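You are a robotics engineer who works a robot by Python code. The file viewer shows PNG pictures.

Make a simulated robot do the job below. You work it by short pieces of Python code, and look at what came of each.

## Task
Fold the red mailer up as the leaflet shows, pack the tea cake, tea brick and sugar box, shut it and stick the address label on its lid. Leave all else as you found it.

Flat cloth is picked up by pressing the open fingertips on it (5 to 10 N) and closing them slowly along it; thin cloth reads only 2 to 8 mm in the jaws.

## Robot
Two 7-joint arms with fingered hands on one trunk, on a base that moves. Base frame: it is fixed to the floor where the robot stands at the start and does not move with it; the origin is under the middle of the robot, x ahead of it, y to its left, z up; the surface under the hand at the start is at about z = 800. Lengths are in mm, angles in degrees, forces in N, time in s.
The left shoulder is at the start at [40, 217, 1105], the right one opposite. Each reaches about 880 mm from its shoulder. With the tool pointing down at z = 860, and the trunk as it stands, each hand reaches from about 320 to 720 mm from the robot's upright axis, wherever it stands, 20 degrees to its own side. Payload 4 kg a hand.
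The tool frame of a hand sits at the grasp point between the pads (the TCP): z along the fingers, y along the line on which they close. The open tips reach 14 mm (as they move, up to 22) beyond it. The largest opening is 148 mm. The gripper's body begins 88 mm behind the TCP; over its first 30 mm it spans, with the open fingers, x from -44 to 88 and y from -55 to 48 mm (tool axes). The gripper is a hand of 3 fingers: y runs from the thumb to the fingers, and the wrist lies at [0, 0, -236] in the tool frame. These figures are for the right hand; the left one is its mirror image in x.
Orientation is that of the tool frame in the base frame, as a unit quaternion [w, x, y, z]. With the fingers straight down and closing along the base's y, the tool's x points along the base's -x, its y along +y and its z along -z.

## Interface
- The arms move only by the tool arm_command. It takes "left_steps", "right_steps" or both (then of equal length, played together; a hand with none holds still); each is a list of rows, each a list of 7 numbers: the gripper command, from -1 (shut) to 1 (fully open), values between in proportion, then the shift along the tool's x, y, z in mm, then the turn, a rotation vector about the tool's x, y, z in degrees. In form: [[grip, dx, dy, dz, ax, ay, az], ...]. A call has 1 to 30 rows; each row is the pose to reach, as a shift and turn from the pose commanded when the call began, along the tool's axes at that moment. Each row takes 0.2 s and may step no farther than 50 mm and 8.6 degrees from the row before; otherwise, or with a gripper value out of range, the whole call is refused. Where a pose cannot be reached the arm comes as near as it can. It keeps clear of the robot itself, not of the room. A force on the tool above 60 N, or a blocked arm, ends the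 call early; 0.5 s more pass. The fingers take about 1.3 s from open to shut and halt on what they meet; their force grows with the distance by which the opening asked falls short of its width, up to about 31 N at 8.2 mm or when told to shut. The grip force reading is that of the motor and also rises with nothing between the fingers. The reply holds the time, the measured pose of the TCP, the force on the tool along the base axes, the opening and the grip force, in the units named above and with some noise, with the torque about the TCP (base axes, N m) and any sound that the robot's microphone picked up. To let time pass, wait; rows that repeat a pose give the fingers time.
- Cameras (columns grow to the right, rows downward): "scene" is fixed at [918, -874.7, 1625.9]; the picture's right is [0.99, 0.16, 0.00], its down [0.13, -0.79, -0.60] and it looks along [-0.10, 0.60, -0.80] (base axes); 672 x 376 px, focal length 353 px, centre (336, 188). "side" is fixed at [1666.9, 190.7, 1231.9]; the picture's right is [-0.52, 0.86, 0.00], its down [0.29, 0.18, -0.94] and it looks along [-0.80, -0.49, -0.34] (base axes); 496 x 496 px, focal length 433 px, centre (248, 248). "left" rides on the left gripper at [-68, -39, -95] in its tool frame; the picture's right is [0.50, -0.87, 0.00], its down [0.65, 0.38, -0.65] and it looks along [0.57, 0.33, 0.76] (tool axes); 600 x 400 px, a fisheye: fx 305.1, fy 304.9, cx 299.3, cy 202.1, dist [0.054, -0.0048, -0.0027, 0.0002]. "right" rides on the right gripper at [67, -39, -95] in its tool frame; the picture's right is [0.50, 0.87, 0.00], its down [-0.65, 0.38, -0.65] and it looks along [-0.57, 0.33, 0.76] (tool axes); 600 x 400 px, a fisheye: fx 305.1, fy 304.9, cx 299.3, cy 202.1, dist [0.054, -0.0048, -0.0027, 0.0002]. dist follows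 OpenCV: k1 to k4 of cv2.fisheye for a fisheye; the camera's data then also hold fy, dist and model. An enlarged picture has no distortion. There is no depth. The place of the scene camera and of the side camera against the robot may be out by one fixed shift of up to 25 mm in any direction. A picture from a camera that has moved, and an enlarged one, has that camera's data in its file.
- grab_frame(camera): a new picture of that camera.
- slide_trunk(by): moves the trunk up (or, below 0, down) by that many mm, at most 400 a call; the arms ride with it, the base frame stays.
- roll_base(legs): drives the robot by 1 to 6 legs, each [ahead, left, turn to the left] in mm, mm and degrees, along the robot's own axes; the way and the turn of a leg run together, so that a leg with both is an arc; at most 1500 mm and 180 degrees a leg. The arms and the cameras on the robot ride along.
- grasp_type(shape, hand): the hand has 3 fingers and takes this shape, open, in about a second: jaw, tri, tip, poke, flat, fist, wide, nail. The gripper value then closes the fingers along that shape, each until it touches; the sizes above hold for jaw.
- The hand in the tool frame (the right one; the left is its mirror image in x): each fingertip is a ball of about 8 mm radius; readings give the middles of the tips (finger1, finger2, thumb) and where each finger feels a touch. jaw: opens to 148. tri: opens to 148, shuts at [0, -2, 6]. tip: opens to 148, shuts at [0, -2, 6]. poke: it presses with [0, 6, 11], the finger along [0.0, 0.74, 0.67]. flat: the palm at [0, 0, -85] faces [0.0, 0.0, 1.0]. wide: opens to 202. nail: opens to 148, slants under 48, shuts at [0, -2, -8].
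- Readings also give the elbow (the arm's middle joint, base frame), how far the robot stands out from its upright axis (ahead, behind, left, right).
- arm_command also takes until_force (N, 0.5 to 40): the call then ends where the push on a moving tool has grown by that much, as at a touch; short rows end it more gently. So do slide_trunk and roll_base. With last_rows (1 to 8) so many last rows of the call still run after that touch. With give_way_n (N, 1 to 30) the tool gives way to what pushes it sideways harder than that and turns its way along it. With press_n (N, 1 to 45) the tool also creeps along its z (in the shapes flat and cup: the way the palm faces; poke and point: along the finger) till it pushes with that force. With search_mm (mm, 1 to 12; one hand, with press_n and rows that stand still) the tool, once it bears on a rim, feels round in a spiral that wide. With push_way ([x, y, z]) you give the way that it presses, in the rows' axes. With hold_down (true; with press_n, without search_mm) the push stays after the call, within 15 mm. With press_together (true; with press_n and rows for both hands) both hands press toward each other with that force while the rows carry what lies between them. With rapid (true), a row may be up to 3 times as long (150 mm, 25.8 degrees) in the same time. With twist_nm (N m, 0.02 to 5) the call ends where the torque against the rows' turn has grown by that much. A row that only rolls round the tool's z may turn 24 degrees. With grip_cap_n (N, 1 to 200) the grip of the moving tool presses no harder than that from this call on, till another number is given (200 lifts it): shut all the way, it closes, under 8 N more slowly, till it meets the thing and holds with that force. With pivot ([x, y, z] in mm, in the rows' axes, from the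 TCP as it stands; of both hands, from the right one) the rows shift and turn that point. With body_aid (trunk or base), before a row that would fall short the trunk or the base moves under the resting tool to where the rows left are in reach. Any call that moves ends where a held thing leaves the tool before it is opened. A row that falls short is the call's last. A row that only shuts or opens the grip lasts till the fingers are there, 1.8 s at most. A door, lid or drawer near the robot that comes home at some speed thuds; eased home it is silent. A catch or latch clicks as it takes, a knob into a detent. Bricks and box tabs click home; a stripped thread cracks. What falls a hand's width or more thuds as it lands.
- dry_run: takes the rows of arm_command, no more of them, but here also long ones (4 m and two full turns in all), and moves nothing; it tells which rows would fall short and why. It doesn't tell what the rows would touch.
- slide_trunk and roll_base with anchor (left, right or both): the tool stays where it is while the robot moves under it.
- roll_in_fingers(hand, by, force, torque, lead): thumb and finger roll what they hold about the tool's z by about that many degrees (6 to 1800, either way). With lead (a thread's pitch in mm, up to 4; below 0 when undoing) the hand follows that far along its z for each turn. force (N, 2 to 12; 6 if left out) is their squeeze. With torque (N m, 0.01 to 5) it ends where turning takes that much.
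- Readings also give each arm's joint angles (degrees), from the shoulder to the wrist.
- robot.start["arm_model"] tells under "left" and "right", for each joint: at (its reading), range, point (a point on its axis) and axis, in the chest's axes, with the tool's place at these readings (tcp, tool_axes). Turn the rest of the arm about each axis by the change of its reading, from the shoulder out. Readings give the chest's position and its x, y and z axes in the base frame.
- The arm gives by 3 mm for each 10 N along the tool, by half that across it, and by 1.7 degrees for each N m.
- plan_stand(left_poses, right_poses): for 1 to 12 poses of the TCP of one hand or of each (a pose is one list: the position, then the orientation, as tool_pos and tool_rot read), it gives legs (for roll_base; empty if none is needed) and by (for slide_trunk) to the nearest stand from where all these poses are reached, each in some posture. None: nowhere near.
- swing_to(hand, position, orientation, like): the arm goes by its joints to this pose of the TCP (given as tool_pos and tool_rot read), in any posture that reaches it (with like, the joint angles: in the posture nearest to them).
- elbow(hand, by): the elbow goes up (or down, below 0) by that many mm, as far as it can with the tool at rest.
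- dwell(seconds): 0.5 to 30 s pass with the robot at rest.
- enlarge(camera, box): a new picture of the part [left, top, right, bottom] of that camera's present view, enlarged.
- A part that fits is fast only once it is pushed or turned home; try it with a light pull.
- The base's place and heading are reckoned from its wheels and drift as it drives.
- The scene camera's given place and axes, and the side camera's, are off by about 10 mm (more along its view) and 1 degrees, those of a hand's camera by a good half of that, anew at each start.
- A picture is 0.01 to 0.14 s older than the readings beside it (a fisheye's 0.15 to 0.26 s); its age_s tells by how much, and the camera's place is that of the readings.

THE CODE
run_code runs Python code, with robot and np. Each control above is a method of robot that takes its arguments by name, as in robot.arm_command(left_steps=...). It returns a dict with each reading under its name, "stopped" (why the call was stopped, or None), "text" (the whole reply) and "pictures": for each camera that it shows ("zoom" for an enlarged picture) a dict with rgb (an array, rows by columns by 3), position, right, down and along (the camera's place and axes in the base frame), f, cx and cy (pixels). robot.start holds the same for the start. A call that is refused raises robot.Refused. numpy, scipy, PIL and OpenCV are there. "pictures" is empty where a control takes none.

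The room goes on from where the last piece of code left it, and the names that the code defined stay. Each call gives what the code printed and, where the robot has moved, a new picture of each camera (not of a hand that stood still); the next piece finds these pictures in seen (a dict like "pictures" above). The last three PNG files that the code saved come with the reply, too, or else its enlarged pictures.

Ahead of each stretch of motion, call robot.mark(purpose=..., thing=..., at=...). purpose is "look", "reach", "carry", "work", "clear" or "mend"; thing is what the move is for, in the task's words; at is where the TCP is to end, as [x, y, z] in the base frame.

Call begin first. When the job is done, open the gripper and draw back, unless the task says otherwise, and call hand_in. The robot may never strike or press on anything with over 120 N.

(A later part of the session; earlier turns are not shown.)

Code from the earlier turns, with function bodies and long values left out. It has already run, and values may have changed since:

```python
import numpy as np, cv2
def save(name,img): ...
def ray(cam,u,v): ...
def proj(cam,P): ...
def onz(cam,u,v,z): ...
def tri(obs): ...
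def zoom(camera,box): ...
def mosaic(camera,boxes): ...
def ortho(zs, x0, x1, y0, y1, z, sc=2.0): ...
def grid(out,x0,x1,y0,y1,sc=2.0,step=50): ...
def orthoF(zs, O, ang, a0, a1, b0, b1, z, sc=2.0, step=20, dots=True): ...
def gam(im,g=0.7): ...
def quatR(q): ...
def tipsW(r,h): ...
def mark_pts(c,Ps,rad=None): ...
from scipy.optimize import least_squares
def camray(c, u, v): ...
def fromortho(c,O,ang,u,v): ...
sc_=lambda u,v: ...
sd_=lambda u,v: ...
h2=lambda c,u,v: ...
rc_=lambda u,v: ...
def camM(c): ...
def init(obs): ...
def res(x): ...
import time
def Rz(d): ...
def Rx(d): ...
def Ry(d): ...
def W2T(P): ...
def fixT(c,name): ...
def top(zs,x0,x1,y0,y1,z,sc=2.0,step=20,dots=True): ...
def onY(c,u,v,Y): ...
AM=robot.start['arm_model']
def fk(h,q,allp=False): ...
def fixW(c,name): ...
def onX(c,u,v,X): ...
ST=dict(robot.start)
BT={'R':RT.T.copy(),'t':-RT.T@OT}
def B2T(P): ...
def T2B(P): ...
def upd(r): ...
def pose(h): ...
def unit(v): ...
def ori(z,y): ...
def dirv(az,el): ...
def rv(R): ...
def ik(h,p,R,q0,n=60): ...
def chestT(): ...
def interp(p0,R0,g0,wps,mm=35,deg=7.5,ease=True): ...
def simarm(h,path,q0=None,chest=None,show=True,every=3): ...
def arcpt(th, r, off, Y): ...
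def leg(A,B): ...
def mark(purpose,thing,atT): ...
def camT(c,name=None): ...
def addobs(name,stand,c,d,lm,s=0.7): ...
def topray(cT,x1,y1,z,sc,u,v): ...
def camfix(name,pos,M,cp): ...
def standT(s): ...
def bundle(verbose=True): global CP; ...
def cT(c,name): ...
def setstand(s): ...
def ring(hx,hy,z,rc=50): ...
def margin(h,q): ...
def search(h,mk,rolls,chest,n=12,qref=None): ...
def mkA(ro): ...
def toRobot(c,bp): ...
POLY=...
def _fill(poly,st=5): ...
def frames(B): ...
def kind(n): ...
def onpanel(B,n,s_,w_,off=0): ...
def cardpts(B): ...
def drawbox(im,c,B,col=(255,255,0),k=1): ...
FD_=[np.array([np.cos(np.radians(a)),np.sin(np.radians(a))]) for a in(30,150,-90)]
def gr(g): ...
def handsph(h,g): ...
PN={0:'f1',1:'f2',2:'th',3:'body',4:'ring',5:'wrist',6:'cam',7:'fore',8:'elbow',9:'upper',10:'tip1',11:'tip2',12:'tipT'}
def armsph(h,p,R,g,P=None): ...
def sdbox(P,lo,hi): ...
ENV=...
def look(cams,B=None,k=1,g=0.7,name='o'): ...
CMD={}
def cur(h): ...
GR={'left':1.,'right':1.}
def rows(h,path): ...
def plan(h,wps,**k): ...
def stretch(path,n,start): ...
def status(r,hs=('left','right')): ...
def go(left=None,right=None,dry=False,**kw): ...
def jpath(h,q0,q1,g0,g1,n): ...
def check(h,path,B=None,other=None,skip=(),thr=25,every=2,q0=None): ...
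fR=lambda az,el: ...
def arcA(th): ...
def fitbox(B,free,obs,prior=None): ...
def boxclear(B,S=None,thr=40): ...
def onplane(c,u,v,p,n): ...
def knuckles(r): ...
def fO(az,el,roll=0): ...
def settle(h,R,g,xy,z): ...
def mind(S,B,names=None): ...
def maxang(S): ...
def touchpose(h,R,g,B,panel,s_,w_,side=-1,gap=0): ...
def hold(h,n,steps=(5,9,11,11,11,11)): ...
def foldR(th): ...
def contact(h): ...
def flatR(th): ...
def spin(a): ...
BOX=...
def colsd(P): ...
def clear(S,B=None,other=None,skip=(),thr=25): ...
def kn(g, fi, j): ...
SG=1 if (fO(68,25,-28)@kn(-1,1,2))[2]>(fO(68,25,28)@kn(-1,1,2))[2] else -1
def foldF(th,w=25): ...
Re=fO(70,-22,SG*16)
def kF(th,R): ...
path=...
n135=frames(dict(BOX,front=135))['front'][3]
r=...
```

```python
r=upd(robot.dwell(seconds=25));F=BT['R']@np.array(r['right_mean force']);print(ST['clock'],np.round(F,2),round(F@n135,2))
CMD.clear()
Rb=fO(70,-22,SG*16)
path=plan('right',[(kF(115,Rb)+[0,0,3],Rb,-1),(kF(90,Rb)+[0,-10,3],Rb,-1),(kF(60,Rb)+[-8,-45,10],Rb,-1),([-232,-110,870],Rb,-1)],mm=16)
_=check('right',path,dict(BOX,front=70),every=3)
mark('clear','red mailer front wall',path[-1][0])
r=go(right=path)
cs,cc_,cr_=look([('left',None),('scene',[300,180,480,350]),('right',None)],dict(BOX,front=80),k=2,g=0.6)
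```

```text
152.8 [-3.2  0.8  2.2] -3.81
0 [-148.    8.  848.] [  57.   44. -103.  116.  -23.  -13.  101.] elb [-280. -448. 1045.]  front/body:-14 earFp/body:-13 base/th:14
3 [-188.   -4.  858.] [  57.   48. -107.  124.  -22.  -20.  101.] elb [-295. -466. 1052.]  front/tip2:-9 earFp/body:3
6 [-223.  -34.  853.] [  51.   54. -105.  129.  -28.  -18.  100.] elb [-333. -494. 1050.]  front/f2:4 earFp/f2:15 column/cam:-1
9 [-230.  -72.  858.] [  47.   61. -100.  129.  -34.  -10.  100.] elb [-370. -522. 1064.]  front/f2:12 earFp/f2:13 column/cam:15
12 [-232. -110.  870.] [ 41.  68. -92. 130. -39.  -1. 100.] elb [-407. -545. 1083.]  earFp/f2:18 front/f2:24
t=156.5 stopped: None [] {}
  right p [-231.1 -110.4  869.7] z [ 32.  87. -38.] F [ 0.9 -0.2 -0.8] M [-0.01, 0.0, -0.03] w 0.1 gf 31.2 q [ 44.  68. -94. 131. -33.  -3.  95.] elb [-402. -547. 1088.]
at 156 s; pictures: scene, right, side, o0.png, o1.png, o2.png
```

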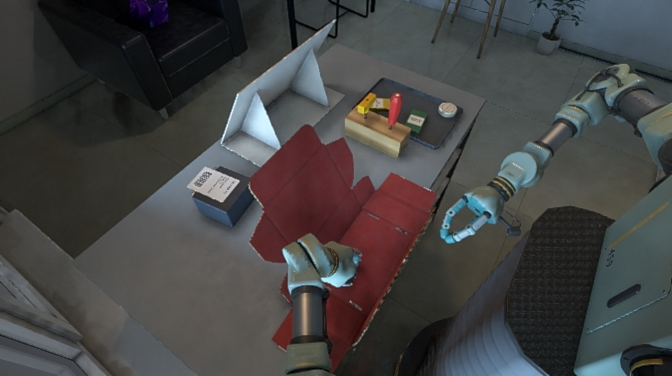

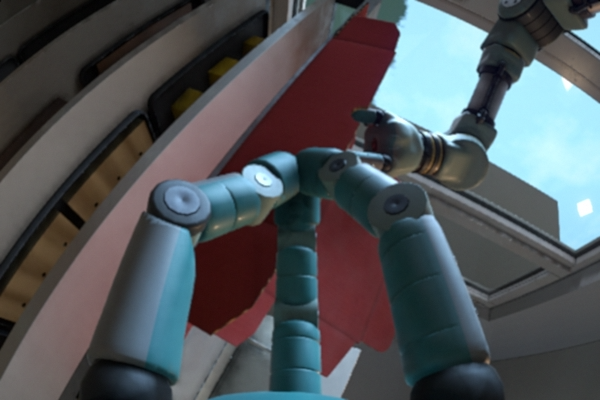

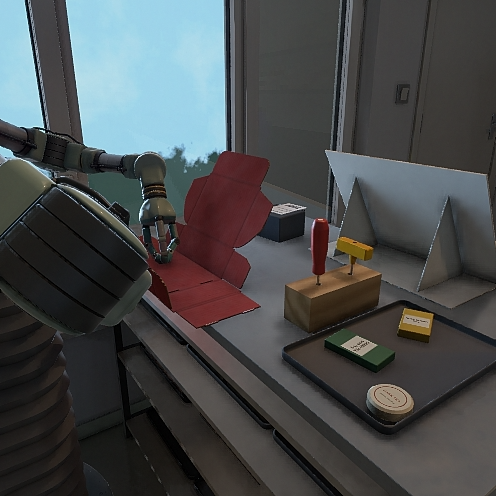

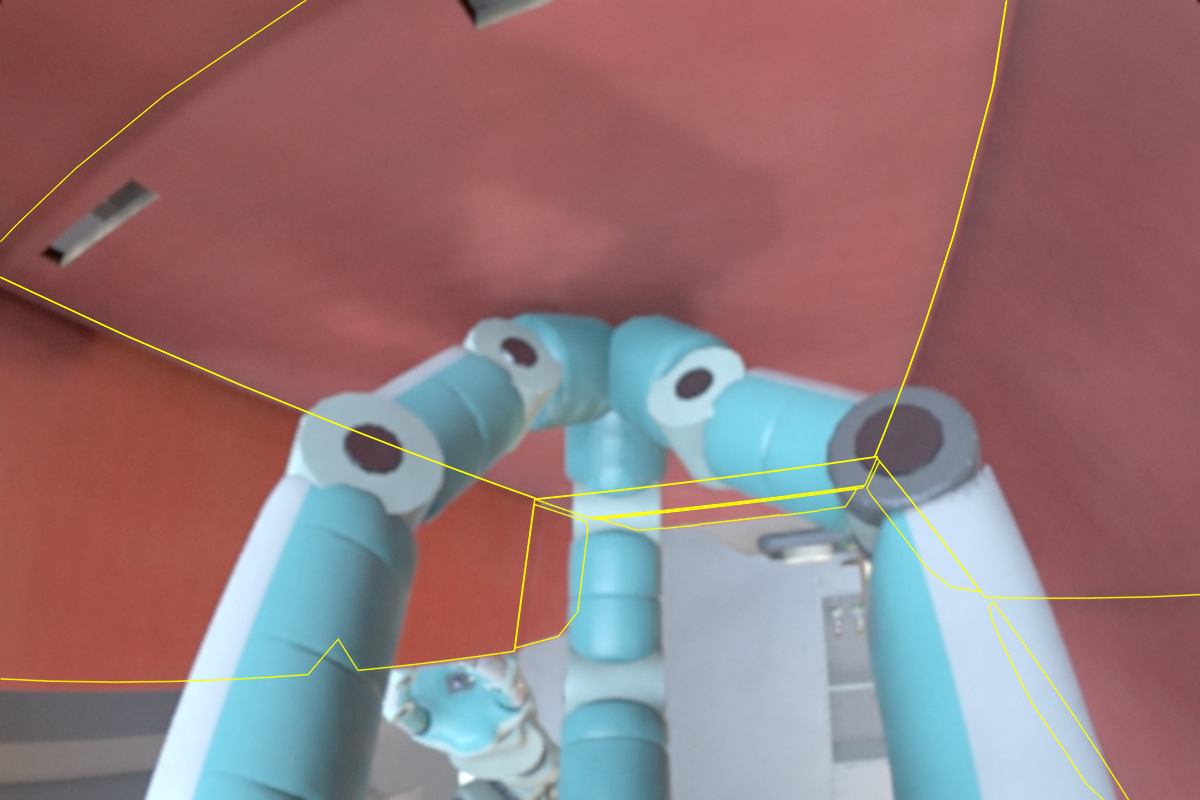

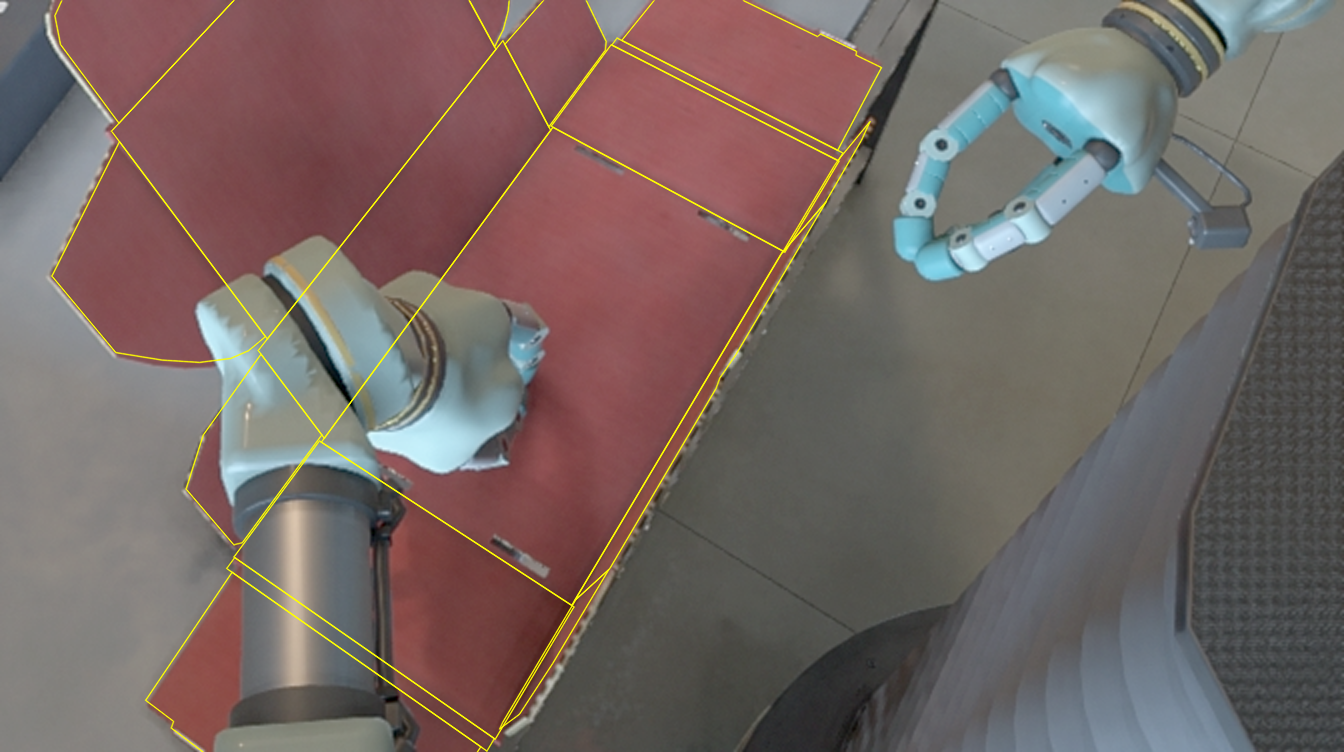

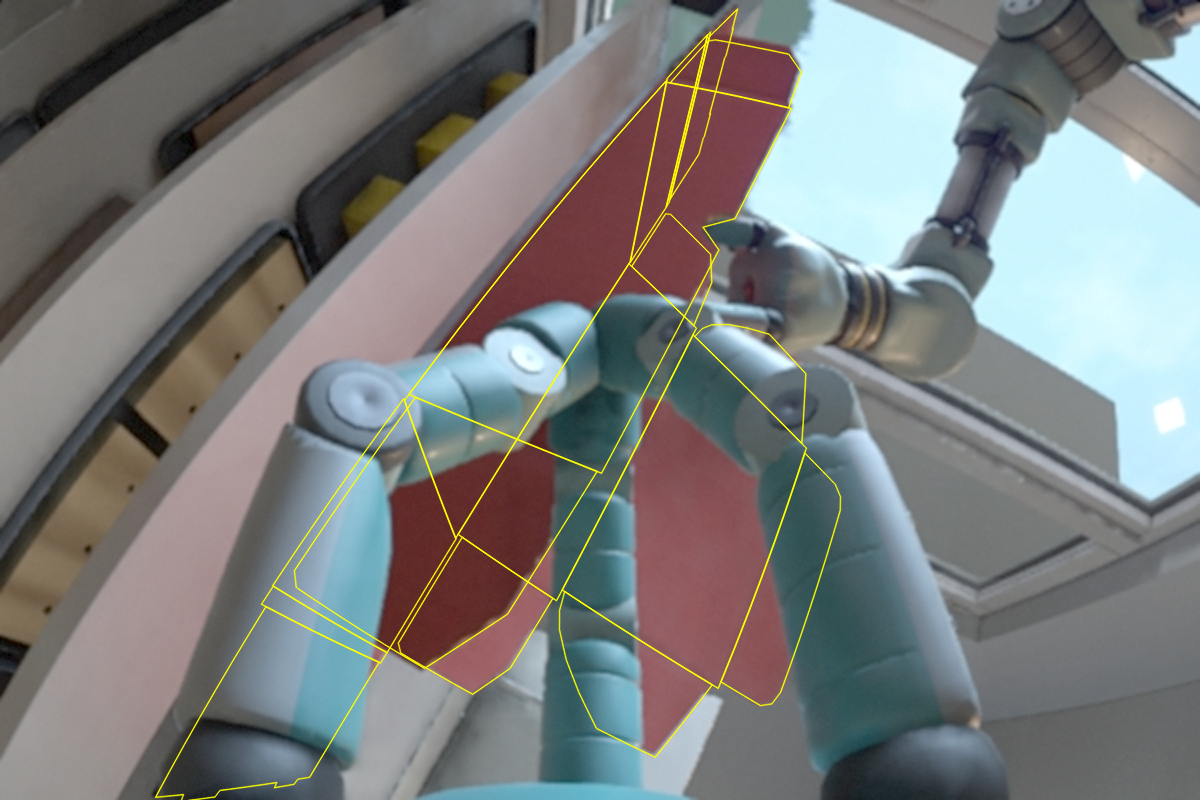

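```python
BOX.update(front=79.5)
SHAPE={'left':'jaw','right':'jaw'}
def knuckles(r):
    b=np.array([36.,-88]);tip=np.array([r,np.interp(r,[82,95,109],[6,-1,-11.5])]);a3=np.radians(np.interp(r,[8,40,82,109],[-50,-22,14,38]));j2=tip-21*np.array([np.sin(a3),np.cos(a3)])
    d=j2-b;L=min(np.linalg.norm(d),85.9);a=np.arccos((52**2+L*L-34**2)/(2*52*L));t=np.arctan2(d[0],d[1])+a
    return [b,b+52*np.array([np.sin(t),np.cos(t)]),j2,tip]
def grh(h,g): return 8+(101 if SHAPE[h]=='wide' else 74)*(g+1)/2
def g_of(h,r): return float(np.clip((r-8)/(101 if SHAPE[h]=='wide' else 74)*2-1,-1,1))
def knr(r,fi,j=3): K=knuckles(r)[j];return np.array([FD_[fi][0]*K[0],FD_[fi][1]*K[0],K[1]])
def handsph(h,g):
    o=[];K=knuckles(grh(h,g))
    for i,d in enumerate(FD_):
        for (a,b),n in zip(zip(K[:-1],K[1:]),(9,6,4)):
            for t in np.arange(n)/n: q=a+(b-a)*t;o.append([d[0]*q[0],d[1]*q[0],q[1],7.8,i])
        o.append([d[0]*K[-1][0],d[1]*K[-1][0],K[-1][1],8,i+10])
    for a in np.radians(np.arange(0,360,30)): o+=[[34*np.cos(a),34*np.sin(a),-100,15,3],[22*np.cos(a),22*np.sin(a),-122,17,3]]
    o+=[[0,0,-103,18,3],[0,0,-150,32,4],[0,0,-175,33,4],[0,0,-200,42,5],[0,0,-232,52,5],[(1 if h=='right' else -1)*71,-42,-105,21,6],[(1 if h=='right' else -1)*48,-28,-108,10,6]]
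    return np.array(o)
PV={k:np.array(v,float) for k,v in POLY.items()}
def polydist(uv,P):
    A=P;Bv=np.roll(P,-1,0)-P;d=uv[:,None]-A[None];t=np.clip((d*Bv).sum(2)/(Bv*Bv).sum(1),0,1);e=np.linalg.norm(d-t[...,None]*Bv,axis=2).min(1)
    y=uv[:,1:2];c=((A[:,1]>y)!=((A[:,1]+Bv[:,1])>y))&(uv[:,:1]<A[:,0]+(y-A[:,1])*Bv[:,0]/np.where(Bv[:,1]==0,1e-9,Bv[:,1]))
    return np.where(c.sum(1)%2==1,0,e)
def pdist(F,n,P):
    o,s,w,nn=F[n];d=P-o;return np.hypot(polydist(np.stack([d@s,d@w],1),PV[kind(n)]),d@nn)
def outline(F,n,st=6):
    o,s,w,_=F[n];p=PV[kind(n)];q=np.vstack([p[i]+(p[(i+1)%len(p)]-p[i])*np.arange(m)[:,None]/m for i in range(len(p)) for m in[max(1,int(np.linalg.norm(p[(i+1)%len(p)]-p[i])/st))]])
    return o+q[:,:1]*s+q[:,1:]*w
KL=dict(front=238,rear=238,lid=222,tuck=212,ear=70,dus=143,sid=159,s1=158,s2=151)
def kof(k): return KL.get(k,KL.get(k[:3],KL.get(k[:2])))
def simcard(B,rest,Ss,panels,pairs=(),lim=None,keep=0.5):
    """quasi-static, frictionless: rest = {angle: rest angle}; Ss = list of sphere arrays"""
    keys=list(rest);x=np.array([B[k] for k in keys],float);r0=np.array([rest[k] for k in keys],float);kk=np.sqrt([kof(k)/238 for k in keys]);out=[]
    hi=np.array([(lim or {}).get(k,135.5) for k in keys],float)
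    for S in Ss:
        F0=frames(dict(B,**dict(zip(keys,x))));near={n:np.where(pdist(F0,n,S[:,:3])-S[:,3]<22)[0] for n in panels};xp=x.copy()
        def f(z):
            F=frames(dict(B,**dict(zip(keys,z))));r=[kk*(z-r0)*0.03,(z-xp)*0.03]
            for n,I in near.items():
                if len(I): r.append(3*np.maximum(0,S[I,3]+1.5-pdist(F,n,S[I,:3])))
            for a,b,sg in pairs:
                Q=outline(F,a);o,s,w,nn=F[b];d=Q-o;ins=polydist(np.stack([d@s,d@w],1),PV[kind(b)])<0.01
                r.append(np.where(ins&(np.abs(d@nn)<9),2*np.maximum(0,2.5-sg*(d@nn)),0))
            return np.concatenate(r)
        x=least_squares(f,np.clip(x,-44,hi-0.01),bounds=(-45,hi),max_nfev=25,x_scale=3).x;r0=np.maximum(r0,keep*x)
        b=dict(B,**dict(zip(keys,x)));F=frames(b);con=[]
        for n in panels:
            d=pdist(F,n,S[:,:3])-S[:,3]-1.5;i=d.argmin()
            if d[i]<0.5: o,s,w,nn=F[n];q=S[i,:3]-o;con.append('%s/%s(%d,%d,%+d)%s'%(n,PN[int(S[i,4])],q@s,q@w,np.sign(q@nn),' PEN%.0f'%-d[i] if d[i]<-1.5 else ''))
        out.append((b,con))
    return out
def runsim(h,path,B,rest,panels,sub=4,other=None,every=1,start=None,**k):
    st=start if start is not None else cur(h);fine=stretch(path,len(path)*sub,st)
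    Ss=[armsph(h,*f) for f in fine]
    if other is not None: Ss=[np.vstack([S,other]) for S in Ss]
    o=simcard(B,rest,Ss,panels,**k)[sub-1::sub]
    for i,((b,con),p) in enumerate(zip(o,path)):
        if i%every==0 or i==len(path)-1: print(i,p[0].round(),'r%.0f'%grh(h,p[2]),{a:round(b[a]) for a in rest},*con)
    return [b for b,_ in o]
def pairpose(h,B,sgn,az,el,r,u,v,zt,fi):
    """hand with finger fi's tip at u (toward the rear), v outside the ear crease, height zt; sgn=+1 right end"""
    R=fO(az,el,60*sgn);c=onpanel(B,'base',-u,sgn*(119+v));c[2]=zt;return c-R@knr(r,fi),R,g_of(h,r)
SHAPE['right']='wide'
E=-12
wps=[pairpose('right',BOX,1,68,E,109,-104,95,848,2),pairpose('right',BOX,1,68,E,109,-100,56,846,2),pairpose('right',BOX,1,72,E,109,-70,52,846,2),pairpose('right',BOX,1,86,E,109,-62,45,846,2),
pairpose('right',BOX,1,88,E,95,-66,44,846,2),pairpose('right',BOX,1,88,E-4,70,-55,36,846,2),pairpose('right',BOX,1,88,E-8,48,-40,12,846,2),pairpose('right',BOX,1,88,E-10,46,-40,-14,846,2),pairpose('right',BOX,1,88,E-10,48,-42,-28,846,2)]
pathE=interp(*wps[0],wps[1:],mm=12,deg=4,ease=False)
t0=time.time();Bs=runsim('right',pathE,BOX,dict(front=74,rear=66,earFp=0,earRp=0),['front','rear','earFp','earRp','dustp','lid'],start=wps[0],sub=3);print(time.time()-t0)
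```

```text
0 [ -86. -193.  898.] r109 {'front': 75, 'rear': 65, 'earFp': 0, 'earRp': 0}
1 [ -85. -180.  897.] r109 {'front': 75, 'rear': 66, 'earFp': 1, 'earRp': 0} earFp/th(75,53,-1)
2 [ -83. -171.  897.] r109 {'front': 75, 'rear': 66, 'earFp': 4, 'earRp': 0} earFp/th(75,56,-1)
3 [ -77. -166.  897.] r109 {'front': 76, 'rear': 66, 'earFp': 9, 'earRp': 0} earFp/th(76,57,-1)
4 [ -62. -162.  897.] r109 {'front': 78, 'rear': 66, 'earFp': 19, 'earRp': 0} earFp/th(72,52,-1)
5 [ -52. -158.  897.] r109 {'front': 79, 'rear': 66, 'earFp': 28, 'earRp': 0} earFp/tipT(53,42,-1)
6 [ -49. -150.  897.] r109 {'front': 78, 'rear': 66, 'earFp': 32, 'earRp': 0} earFp/tipT(52,41,-1)
7 [ -46. -138.  897.] r109 {'front': 79, 'rear': 66, 'earFp': 37, 'earRp': 0} earFp/tipT(49,41,-1)
8 [ -45. -129.  897.] r109 {'front': 79, 'rear': 66, 'earFp': 40, 'earRp': 0} earFp/tipT(48,40,-1)
9 [ -48. -129.  896.] r105 {'front': 78, 'rear': 67, 'earFp': 41, 'earRp': 2} earFp/tipT(50,40,-1) earRp/f2(74,63,-1)
10 [ -61. -135.  893.] r96 {'front': 80, 'rear': 70, 'earFp': 36, 'earRp': 14} earFp/tipT(47,41,-1) earRp/f2(78,57,-1)
11 [ -71. -134.  885.] r78 {'front': 81, 'rear': 78, 'earFp': 47, 'earRp': 28} earFp/tipT(43,40,-1) earRp/tip2(42,42,-1)
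12 [ -75. -129.  877.] r64 {'front': 80, 'rear': 84, 'earFp': 58, 'earRp': 45} earFp/tipT(45,38,-1) earRp/tip2(42,41,-1)
13 [ -76. -117.  872.] r54 {'front': 80, 'rear': 87, 'earFp': 76, 'earRp': 68} earFp/tipT(44,36,-1) earRp/tip2(38,41,-1)
14 [ -78. -105.  870.] r48 {'front': 76, 'rear': 73, 'earFp': 93, 'earRp': 89} earFp/tipT(47,34,-1) earRp/tip2(47,31,-1)
15 [-79. -93. 870.] r47 {'front': 72, 'rear': 65, 'earFp': 106, 'earRp': 102} earFp/tipT(49,30,-1) earRp/tip2(51,24,-1)
16 [-79. -81. 870.] r46 {'front': 69, 'rear': 63, 'earFp': 118, 'earRp': 113} earFp/tipT(52,28,-1) earRp/tip2(55,22,-1)
17 [-79. -69. 871.] r48 {'front': 68, 'rear': 62, 'earFp': 129, 'earRp': 124} earFp/tipT(56,27,-1) earRp/tip2(58,21,-1)
5.308245897293091
at 156 s; pictures: none, as the robot has not moved
```

```python
print(POLY); print(ENV); print(PV); print(KL)
for p,R,g_ in wps: print(np.round(p,1),np.round(R[:,2],2),np.round(R[:,1],2),round(float(g_),2))
print(len(pathE))
cs=look([('side',[40,130,280,370]),('scene',[230,110,510,376]),('right',None)],BOX)
```

```text
{'base': [(-78.2, -121.7), (78.2, -121.7), (78.2, 121.7), (-78.2, 121.7)], 'front': [(0, -119), (73.5, -119), (73.5, -11), (63, 0), (73.5, 11), (73.5, 119), (0, 119)], 'rear': [(0, -119), (75, -119), (75, 119), (0, 119)], 'lid': [(0, -111.3), (152, -111.3), (152, 111.3), (0, 111.3)], 'tuck': [(0, -106), (50, -106), (62, -100), (67, -88), (67, 88), (62, 100), (50, 106), (0, 106)], 'ear': [(0, 3), (70, 3), (74, 7), (74, 56), (50, 69), (0, 72)], 'dust': [(0, 2), (12, 5), (22, 11), (36, 25), (50, 44), (65, 68), (65, 123), (0, 145)], 'side': [(0, -79.5), (75, -79.5), (75, 79.5), (0, 79.5)], 'strip': [(0, -79), (6.7, -79), (6.7, 79), (0, 79)], 'inner': [(0, -75.5), (72.5, -72.5), (72.5, -55), (75.5, -54), (75.5, -29), (72.5, -28),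 (72.5, 28), (75.5, 29), (75.5, 54), (72.5, 55), (72.5, 72.5), (0, 75.5)]}
{'table': ([-122, -735, 765], [512, 430, 800.0]), 'shelves': ([-125, -735, 0], [512, 430, 650]), 'block': ([8, -385, 800], [200, -312, 872]), 'red': ([42, -363, 870], [74, -331, 997]), 'yel': ([135, -390, 870], [160, -310, 938]), 'disp': ([255, 22, 800], [385, 150, 877]), 'leaflet': ([338, -476, 800], [495, -58, 1064]), 'window': ([-2000, 575, 0], [2000, 700, 2500]), 'sill': ([-2000, 440, 0], [2000, 700, 500]), 'tray': ([-75, -632, 800], [245, -397, 818]), 'handle': ([-185, 520, 800], [-130, 700, 960])}
{'base': array([[ -78.2, -121.7],
       [  78.2, -121.7],
       [  78.2,  121.7],
       [ -78.2,  121.7]]), 'front': array([[   0. , -119. ],
       [  73.5, -119. ],
       [  73.5,  -11. ],
       [  63. ,    0. ],
       [  73.5,   11. ],
       [  73.5,  119. ],
       [   0. ,  119. ]]), 'rear': array([[   0., -119.],
       [  75., -119.],
       [  75.,  119.],
       [   0.,  119.]]), 'lid': array([[   0. , -111.3],
       [ 152. , -111.3],
       [ 152. ,  111.3],
       [   0. ,  111.3]]), 'tuck': array([[   0., -106.],
       [  50., -106.],
       [  62., -100.],
       [  67.,  -88.],
       [  67.,   88.],
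       [  62.,  100.],
       [  50.,  106.],
       [   0.,  106.]]), 'ear': array([[ 0.,  3.],
       [70.,  3.],
       [74.,  7.],
       [74., 56.],
       [50., 69.],
       [ 0., 72.]]), 'dust': array([[  0.,   2.],
       [ 12.,   5.],
       [ 22.,  11.],
       [ 36.,  25.],
       [ 50.,  44.],
       [ 65.,  68.],
       [ 65., 123.],
       [  0., 145.]]), 'side': array([[  0. , -79.5],
       [ 75. , -79.5],
       [ 75. ,  79.5],
       [  0. ,  79.5]]), 'strip': array([[  0. , -79. ],
       [  6.7, -79. ],
       [  6.7,  79. ],
       [  0. ,  79. ]]), 'inner': array([[  0. , -75.5],
       [ 72.5, -72.5],
       [ 72.5, -55. ],
       [ 75.5, -54. ],
       [ 75.5, -29. ],
       [ 72.5, -28. ],
       [ 72.5,  28. ],
       [ 75.5,  29. ],
       [ 75.5,  54. ],
       [ 72.5,  55. ],
       [ 72.5,  72.5],
       [  0. ,  75.5]])}
{'front': 238, 'rear': 238, 'lid': 222, 'tuck': 212, 'ear': 70, 'dus': 143, 'sid': 159, 's1': 158, 's2': 151}
[ -86.6 -208.2  898.9] [ 0.4  0.9 -0.2] [ 0.8 -0.2  0.5] 1.0
[ -82.7 -169.2  896.9] [ 0.4  0.9 -0.2] [ 0.8 -0.2  0.5] 1.0
[ -51.9 -158.4  896.9] [ 0.3  0.9 -0.2] [ 0.9 -0.2  0.5] 1.0
[ -45.  -127.7  896.9] [ 0.1  1.  -0.2] [0.9 0.  0.5] 1.0
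[ -62.1 -134.7  892.3] [ 0.   1.  -0.2] [0.9 0.1 0.5] 0.72
[ -73.  -132.8  881.3] [ 0.   1.  -0.3] [0.9 0.1 0.5] 0.23
[ -77.2 -109.4  870.6] [ 0.   0.9 -0.3] [0.9 0.1 0.5] -0.21
[-79.  -82.9 869.6] [ 0.   0.9 -0.4] [0.9 0.2 0.5] -0.25
[-79.3 -68.6 870.5] [ 0.   0.9 -0.4] [0.9 0.2 0.5] -0.21
18
at 156 s; pictures: o0.png, o1.png, o2.png
```

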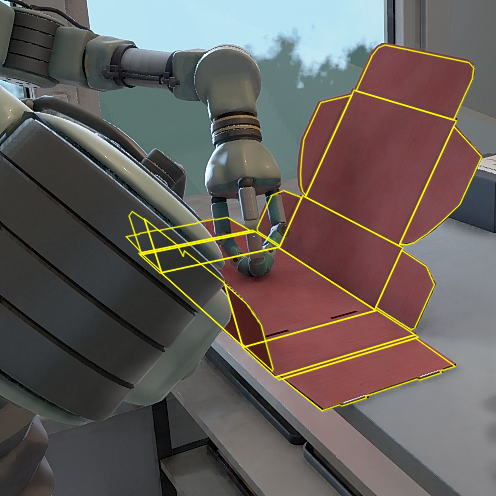

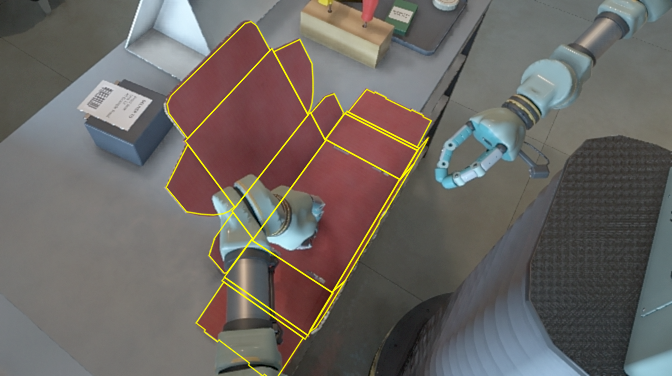

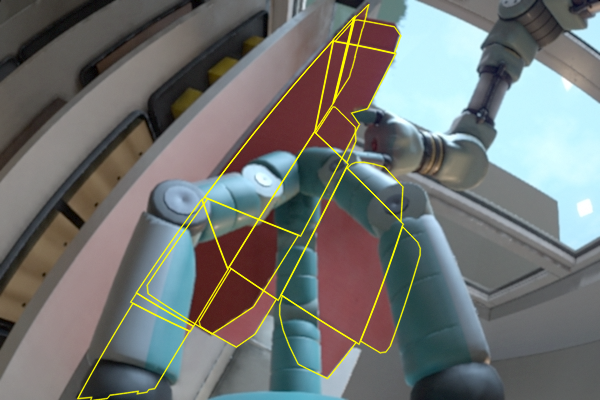

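```python
np.set_printoptions(suppress=True,precision=0)
def back(h,B,sgn,w):
    p,R,g_=w;r=grh(h,g_);z=R[:,2];az=np.degrees(np.arctan2(z[1],z[0]));el=np.degrees(np.arcsin(z[2]))
    o,ex,ey,ez=frames(B)['base'];T=[p+R@knr(r,i) for i in range(3)]
    print('az %.0f el %.0f r %.0f'%(az,el,r),[('u%.0f v%.0f z%.0f'%(-(t-o)@ex,sgn*((t-o)@ey)-119,t[2])) for t in T])
for w_ in wps: back('right',BOX,1,w_)
print(FD_)
SL=armsph('left',*pose('left'),-1,simarm('left',[pose('left')+(-1,)],show=False)[0][2])
rest=dict(front=79.5,rear=60,earFp=0,earRp=0)
Bs=runsim('right',pathE,BOX,rest,['front','rear','earFp','earRp'],start=wps[0],other=SL)
```

```text
az 68 el -12 r 109 ['u-4 v99 z1008', 'u71 v166 z848', 'u-104 v95 z848']
az 68 el -12 r 109 ['u0 v60 z1006', 'u75 v127 z846', 'u-100 v56 z846']
az 72 el -12 r 109 ['u30 v49 z1006', 'u109 v111 z846', 'u-70 v52 z846']
az 86 el -12 r 109 ['u35 v18 z1006', 'u126 v59 z846', 'u-62 v45 z846']
az 88 el -12 r 95 ['u17 v18 z985', 'u98 v50 z846', 'u-66 v44 z846']
az 88 el -16 r 70 ['u7 v9 z947', 'u66 v41 z846', 'u-55 v36 z846']
az 88 el -20 r 48 ['u2 v-11 z914', 'u43 v15 z846', 'u-40 v12 z846']
az 88 el -22 r 46 ['u1 v-38 z910', 'u40 v-11 z846', 'u-40 v-14 z846']
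az 88 el -22 r 48 ['u1 v-53 z913', 'u41 v-25 z846', 'u-42 v-28 z846']
[array([1., 0.]), array([-1.,  0.]), array([ 0., -1.])]
0 [ -86. -193.  898.] r109 {'front': 80, 'rear': 60, 'earFp': 0, 'earRp': 0}
1 [ -85. -180.  897.] r109 {'front': 80, 'rear': 60, 'earFp': 0, 'earRp': 0}
2 [ -83. -171.  897.] r109 {'front': 80, 'rear': 60, 'earFp': 1, 'earRp': 0} earFp/th(75,56,-1)
3 [ -77. -166.  897.] r109 {'front': 81, 'rear': 60, 'earFp': 6, 'earRp': 0} earFp/th(76,57,-1)
4 [ -62. -162.  897.] r109 {'front': 83, 'rear': 60, 'earFp': 16, 'earRp': 0} earFp/th(71,53,-1)
5 [ -52. -158.  897.] r109 {'front': 84, 'rear': 60, 'earFp': 24, 'earRp': 0} earFp/tipT(52,43,-1)
6 [ -49. -150.  897.] r109 {'front': 83, 'rear': 60, 'earFp': 28, 'earRp': 0} earFp/tipT(51,42,-1)
7 [ -46. -138.  897.] r109 {'front': 84, 'rear': 60, 'earFp': 33, 'earRp': 0} earFp/tipT(47,42,-1)
8 [ -45. -129.  897.] r109 {'front': 84, 'rear': 60, 'earFp': 36, 'earRp': 1} earFp/tipT(46,42,-1) earRp/f2(76,64,-1)
9 [ -48. -129.  896.] r105 {'front': 84, 'rear': 62, 'earFp': 38, 'earRp': 6} earFp/tipT(48,43,-1) earRp/f2(74,63,-1)
10 [ -61. -135.  893.] r96 {'front': 84, 'rear': 64, 'earFp': 32, 'earRp': 18} earFp/tipT(46,43,-1) earRp/f2(73,54,-1)
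11 [ -71. -134.  885.] r78 {'front': 86, 'rear': 75, 'earFp': 43, 'earRp': 31} earFp/tipT(41,42,-1) earRp/tip2(43,41,-1)
12 [ -75. -129.  877.] r64 {'front': 86, 'rear': 75, 'earFp': 55, 'earRp': 51} earFp/tipT(42,41,-1) earRp/tip2(46,37,-1)
13 [ -76. -117.  872.] r54 {'front': 85, 'rear': 65, 'earFp': 75, 'earRp': 74} earFp/tipT(41,39,-1) earRp/tip2(49,26,-1)
14 [ -78. -105.  870.] r48 {'front': 81, 'rear': 62, 'earFp': 93, 'earRp': 89} earFp/tipT(44,37,-1) earRp/tip2(52,22,-1)
15 [-79. -93. 870.] r47 {'front': 76, 'rear': 59, 'earFp': 107, 'earRp': 101} earFp/tipT(46,33,-1) earRp/tip2(54,18,-1)
16 [-79. -81. 870.] r46 {'front': 74, 'rear': 58, 'earFp': 119, 'earRp': 113} earFp/tipT(50,31,-1) earRp/tip2(56,17,-1)
17 [-79. -69. 871.] r48 {'front': 72, 'rear': 57, 'earFp': 130, 'earRp': 123} earFp/tipT(54,31,-1) earRp/tip2(59,17,-1)
at 156 s; pictures: none, as the robot has not moved
```

```python
SHAPE['right']='wide'
def earwps(h,B,sg,deep=-36):
    fT=2; A=lambda a: a*sg
    W=[pairpose(h,B,sg,A(68),-12,109,-104,92,848,fT),
       pairpose(h,B,sg,A(68),-12,109,-100,56,846,fT),
       pairpose(h,B,sg,A(72),-12,109,-70,52,846,fT),
       pairpose(h,B,sg,A(86),-12,109,-62,45,846,fT),
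       pairpose(h,B,sg,A(88),-12,95,-66,44,846,fT),
       pairpose(h,B,sg,A(88),-16,70,-55,36,846,fT),
       pairpose(h,B,sg,A(88),-20,48,-40,12,846,fT),
       pairpose(h,B,sg,A(88),-22,46,-40,-14,846,fT),
       pairpose(h,B,sg,A(88),-22,49,-42,deep,846,fT)]
    return W
W=earwps('right',BOX,1,-33)
SHAPE['right']='jaw'
p0,R0,g0=cur('right')
tr=plan('right',[(np.array([-222,-185,888.]),fO(66,-18,34),-0.6),(W[0][0]+[-45,-20,4],fO(66,-13,55),0.6),(W[0][0],W[0][1],1)],mm=40,deg=8)
o=check('right',tr,BOX,SL,every=1)
SHAPE['right']='wide'
pathE=interp(*W[0],W[1:],mm=14,deg=5)
Bs=runsim('right',pathE,BOX,rest,['front','rear','earFp','earRp'],start=W[0],other=SL,every=2)
o2=check('right',pathE,Bs,SL,every=2,q0=o[-1][0])
SHAPE['right']='jaw'
```

```text
0 [-231. -130.  874.] [ 31.  71. -79. 129. -34.   5.  95.] elb [-435. -553. 1082.]  
1 [-228. -159.  881.] [ 17.  74. -63. 127. -27.  12.  91.] elb [-465. -561. 1088.]  
2 [-223. -183.  887.] [  8.  76. -53. 125. -20.  17.  89.] elb [-481. -565. 1096.]  
3 [-206. -201.  894.] [  9.  77. -52. 120. -17.  24.  91.] elb [-479. -567. 1101.]  
4 [-171. -218.  900.] [ 17.  75. -55. 113. -18.  31. 100.] elb [-464. -563. 1097.]  
5 [-134. -225.  903.] [ 24.  72. -58. 106. -21.  36. 109.] elb [-444. -556. 1085.]  
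6 [-100. -214.  901.] [ 32.  67. -62. 100. -25.  40. 117.] elb [-415. -542. 1069.]  earFp/tipT:10
7 [ -87. -205.  899.] [ 34.  64. -64.  98. -27.  41. 119.] elb [-401. -534. 1061.]  earFp/tipT:6
0 [ -86. -195.  898.] r109 {'front': 80, 'rear': 60, 'earFp': 0, 'earRp': 0}
2 [ -83. -170.  897.] r109 {'front': 80, 'rear': 60, 'earFp': 1, 'earRp': 0} earFp/th(74,56,-1)
4 [ -57. -161.  897.] r109 {'front': 84, 'rear': 60, 'earFp': 20, 'earRp': 0} earFp/th(71,52,-1)
6 [ -47. -141.  897.] r109 {'front': 84, 'rear': 60, 'earFp': 32, 'earRp': 0} earFp/tipT(48,42,-1)
8 [ -49. -130.  896.] r104 {'front': 84, 'rear': 62, 'earFp': 37, 'earRp': 8} earFp/tipT(48,43,-1) earRp/f2(74,62,-1)
10 [ -73. -133.  881.] r71 {'front': 86, 'rear': 80, 'earFp': 48, 'earRp': 37} earFp/tipT(43,42,-1) earRp/tip2(43,41,-1)
12 [ -77. -109.  871.] r48 {'front': 82, 'rear': 63, 'earFp': 87, 'earRp': 84} earFp/tipT(44,38,-1) earRp/tip2(52,23,-1)
14 [-79. -82. 870.] r46 {'front': 74, 'rear': 58, 'earFp': 117, 'earRp': 111} earFp/tipT(50,32,-1) earRp/tip2(56,17,-1)
16 [-78. -63. 871.] r49 {'front': 72, 'rear': 57, 'earFp': 134, 'earRp': 128} earFp/tipT(57,31,-1) earRp/tip2(60,17,-1)
0 [ -86. -195.  898.] [ 35.  64. -64.  99. -27.  38. 120.] elb [-398. -531. 1058.]  earFp/tipT:9
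2 [ -83. -170.  897.] [ 36.  61. -66. 100. -28.  34. 124.] elb [-388. -524. 1050.]  earFp/th:-0
4 [ -57. -161.  897.] [ 42.  57. -69.  93. -31.  41. 124.] elb [-358. -507. 1046.]  earFp/th:0
6 [ -47. -141.  897.] [ 48.  52. -72.  84. -37.  52. 122.] elb [-324. -485. 1044.]  earFp/tipT:0 earRp/f2:6
8 [ -49. -130.  896.] [ 52.  48. -75.  77. -41.  64. 118.] elb [-301. -467. 1045.]  earRp/f2:0 earFp/tipT:0
10 [ -73. -133.  881.] [ 51.  50. -77.  83. -43.  61. 121.] elb [-311. -479. 1051.]  earRp/tip2:0 earFp/tipT:0
12 [ -77. -109.  871.] [ 54.  49. -80.  87. -47.  53. 128.] elb [-302. -473. 1054.]  earFp/tipT:0 earRp/tip2:0
14 [-79. -82. 870.] [ 56.  47. -83.  90. -49.  47. 135.] elb [-291. -465. 1056.]  earFp/tipT:0 earRp/tip2:0
16 [-78. -63. 871.] [ 56.  46. -84.  91. -49.  45. 138.] elb [-283. -456. 1054.]  earRp/tip2:0 earFp/tipT:0
at 156 s; pictures: none, as the robot has not moved
```

```python
print(AM['right']['range'])
E0=W[0][0]+[-4,-8,0]
tr=plan('right',[(np.array([-222,-185,888.]),fO(66,-18,34),-0.6),(W[0][0]+[-48,-24,4],fO(66,-13,55),0.6),(E0,W[0][1],1)],mm=40,deg=8)
mark('reach','red mailer: right ears',E0)
go(right=tr)
r=upd(robot.grasp_type(shape='wide',hand='right'));SHAPE['right']='wide';GR['right']=1;CMD.pop('right',None)
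status(r);print(r['text'])
cs=look([('side',[40,130,280,370]),('scene',[290,100,500,300]),('right',None)],BOX)
```

```text
[[-66.0, 170.0], [-23.0, 147.0], [-147.0, 147.0], [2.0, 144.0], [-164.0, 164.0], [-164.0, 164.0], [-172.0, 172.0]]
t=158.6 stopped: None [] {}
  right p [ -89. -214.  899.] z [ 37.  91. -22.] F [ 1. -0.  0.] M [0.01, -0.0, -0.02] w 121.7 gf 0.1 q [ 32.  66. -62.  99. -28.  41. 120.] elb [-406. -538. 1067.]
t=159.6 stopped: None [] {}
  left p [-65.  64. 817.] z [-12. -50. -86.] F [ 0.  2. 22.] M [-0.02, 0.01, 0.02] w 0.0 gf 31.3 q [  60.   32.  -76.   87. -113.   81.   34.] elb [-229.  385. 1051.]
  right p [ -89. -214.  899.] z [ 37.  90. -22.] F [-0. -0.  1.] M [-0.03, 0.02, -0.01] w 202.0 gf 0.0 q [ 32.  66. -62.  99. -28.  41. 120.] elb [-405. -539. 1065.]
clock: 159.6
left_tool_pos: [853.2, -494.3, 817.0]
left_tool_rot: [-0.058, 0.778, 0.57, 0.258]
left_wrist_force: [-0.8, -1.5, 21.9]
left_still pressing with: 22
left_wrist_torque: [0.01, -0.02, 0.02]
left_width: 0.0
left_gripper_force: 31.3
left_shape: jaw
left_fingertips: [[-4.2, 3.0, 5.2], [6.4, 3.4, 7.2], [0.2, -4.8, 3.8]]
left_joint angles: [60.3, 31.8, -75.6, 87.1, -112.6, 80.7, 33.7]
left_elbow: [851.7, -854.4, 1050.8]
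right_tool_pos: [1002.7, -258.3, 899.3]
right_tool_rot: [-0.622, -0.453, 0.636, -0.055]
right_wrist_force: [0.2, 0.2, 1.1]
right_wrist_torque: [0.02, -0.03, -0.01]
right_width: 202.0
right_gripper_force: 0.0
right_shape: wide
right_fingertips: [[94.9, 55.2, -11.1], [-95.1, 55.2, -10.7], [-0.2, -108.7, -12.5]]
right_joint angles: [32.3, 65.8, -61.6, 98.7, -27.7, 40.7, 119.5]
right_elbow: [1432.8, -114.9, 1065.5]
trunk travel left (down, up): [-375.0, 131.0]
robot x, y, heading: [1317.4, -659.9, 152.8]
stands out: [569.0, 276.0, 458.0, 613.0]
chest position: [1314.5, -658.4, 1204.6]
chest axes: [[-0.8895, 0.4569, -0.0017], [-0.4569, -0.8895, 0.0009], [-0.0011, 0.0016, 1.0]]
at 160 s; pictures: scene, right, side, o0.png, o1.png, o2.png
```

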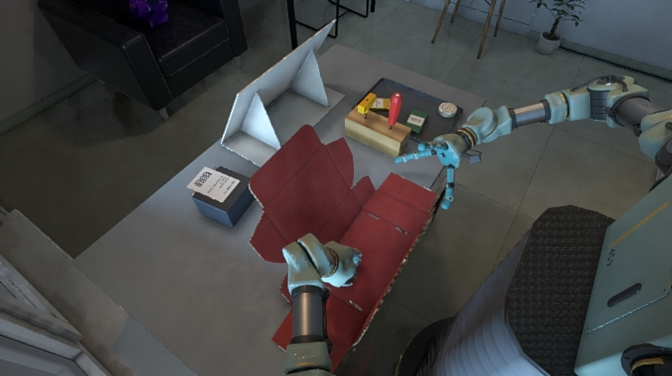

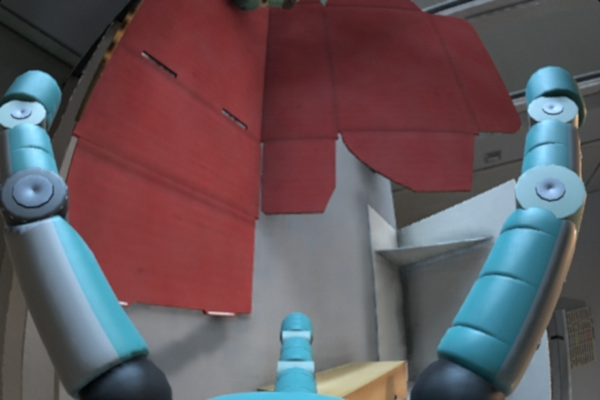

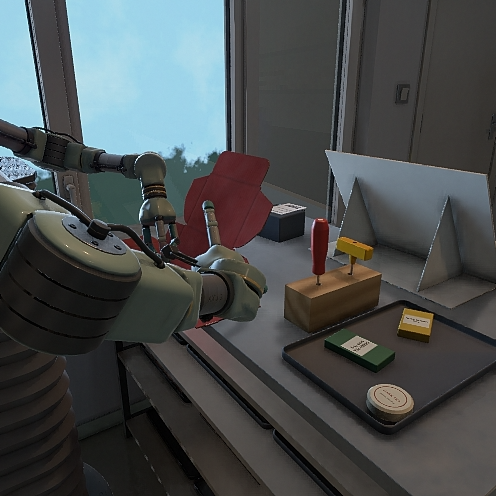

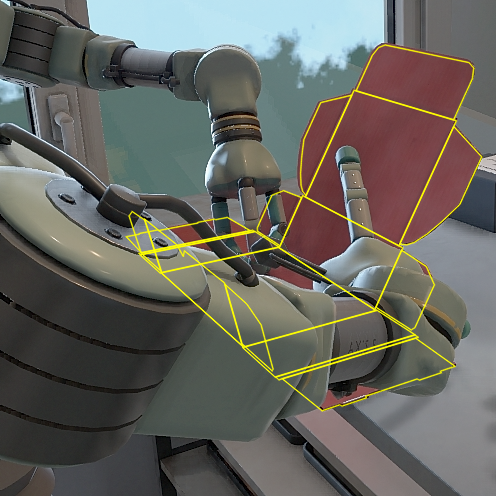

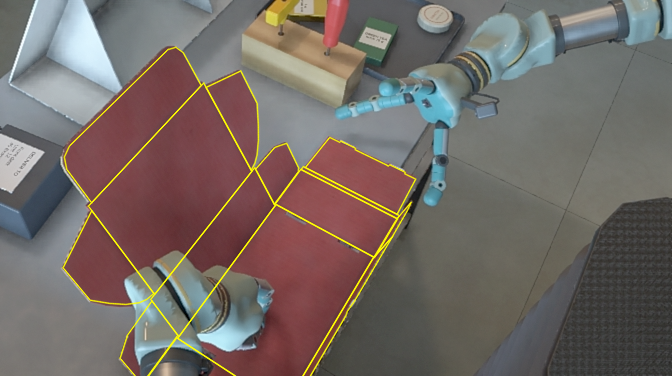

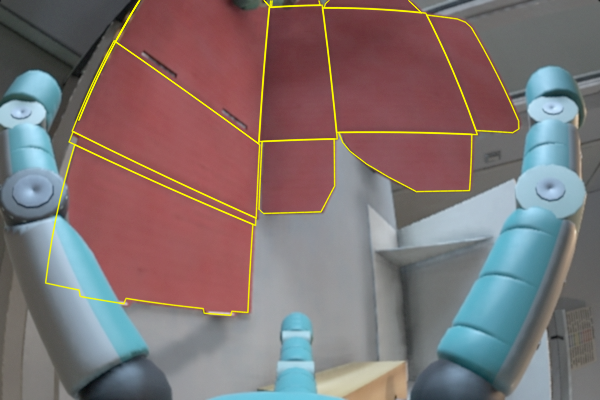

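```python
pa=plan('right',W[1:4],mm=16,deg=5)
mark('work','red mailer: fold right ears in',W[3][0])
r=go(right=pa)
print(ST['right_fingertips'],ST.get('right_touch'))
B1=dict(BOX,front=84,earFp=36,earRp=1)
cs=look([('scene',[290,100,500,300]),('right',None),('left',None)],B1)
```

```text
t=161.9 stopped: None [] {'right_touch': [None, [-84.4, 42.2, -28.0], [-2.7, -103.6, -10.2]]}
  right p [ -45. -130.  896.] z [  7.  98. -21.] F [-0. -2.  0.] M [-0.1, -0.01, 0.06] w 200.6 gf 0.0 q [ 50.  48. -72.  79. -43.  63. 120.] elb [-299. -466. 1041.]
[[95.2, 55.2, -12.1], [-95.9, 55.6, -12.3], [-0.6, -108.6, -14.4]] [None, [-84.4, 42.2, -28.0], [-2.7, -103.6, -10.2]]
at 162 s; pictures: scene, right, side, o0.png, o1.png, o2.png
```

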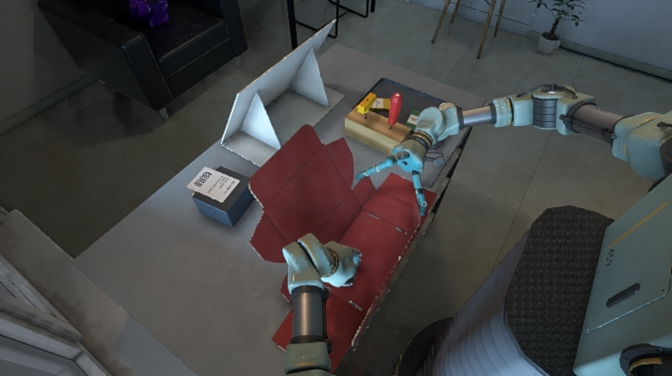

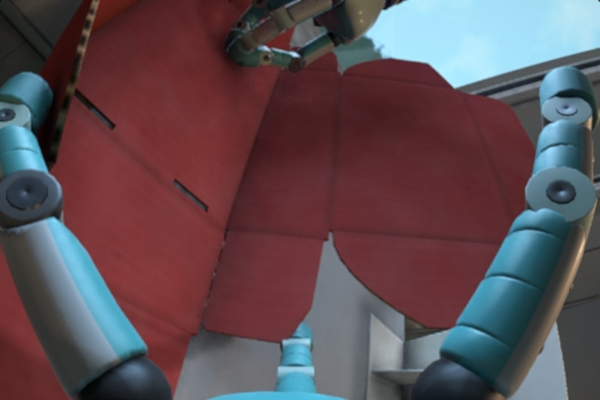

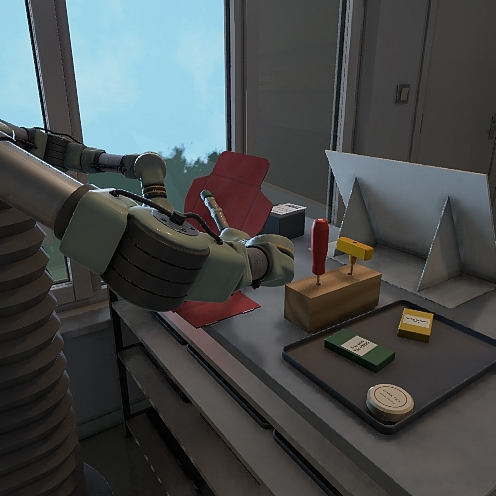

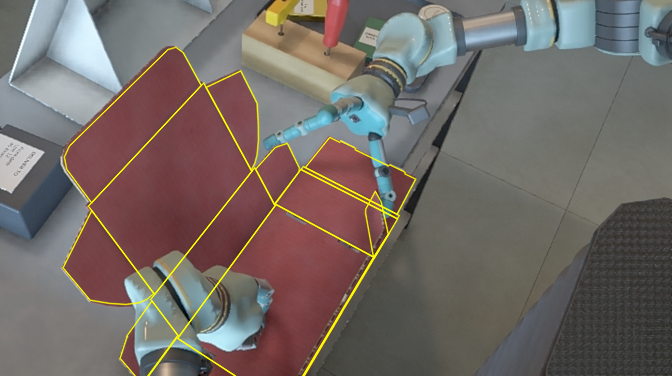

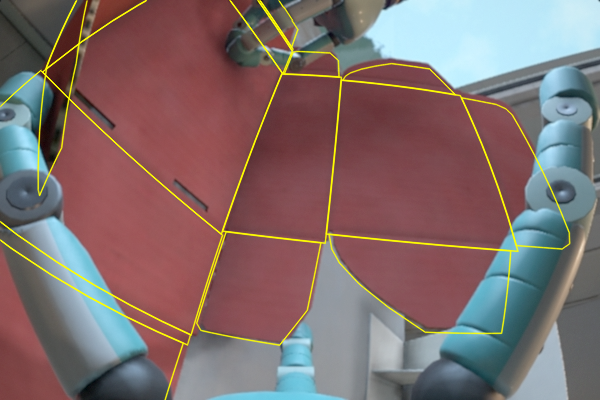

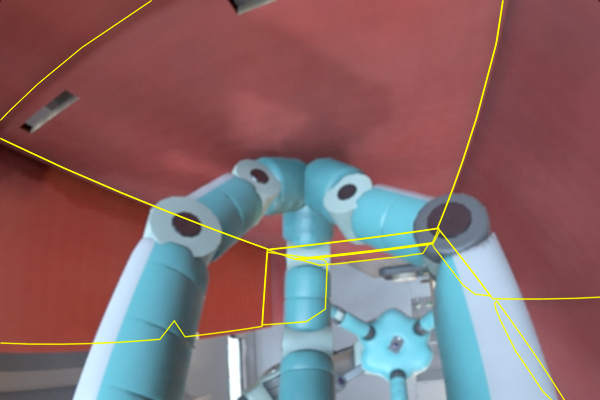

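```python
pa=plan('right',W[4:],mm=12,deg=5)
mark('work','red mailer: fold right ears in',W[-1][0])
r=go(right=pa)
status(r);print(ST['right_fingertips'],ST.get('right_touch'))
B1=dict(BOX,front=72,rear=57,earFp=134,earRp=128)
cs=look([('scene',[290,100,500,300]),('right',None),('left',None)],B1)
```

```text
t=164.5 stopped: None [] {'right_touch': [None, [-84.5, 46.9, -6.1], [-1.6, -52.4, -64.9]]}
  right p [-77. -71. 870.] z [  5.  92. -39.] F [  1. -15.  -0.] M [-0.36, 0.03, -0.3] w 179.6 gf 4.8 q [ 55.  47. -82.  93. -53.  43. 142.] elb [-285. -462. 1055.]
t=164.5 stopped: None [] {'right_touch': [None, [-84.5, 46.9, -6.1], [-1.6, -52.4, -64.9]]}
  left p [-65.  65. 818.] z [-12. -49. -86.] F [ 2.  4. 22.] M [0.04, -0.0, 0.0] w 0.0 gf 31.3 q [  60.   32.  -76.   88. -113.   81.   34.] elb [-227.  387. 1053.]
  right p [-77. -71. 870.] z [  5.  92. -39.] F [  1. -15.  -0.] M [-0.36, 0.03, -0.3] w 179.6 gf 4.8 q [ 55.  47. -82.  93. -53.  43. 142.] elb [-285. -462. 1055.]
[[76.0, 43.4, 1.6], [-88.3, 51.7, -7.0], [0.1, -97.6, -5.8]] [None, [-84.5, 46.9, -6.1], [-1.6, -52.4, -64.9]]
at 165 s; pictures: scene, right, side, o0.png, o1.png, o2.png
```

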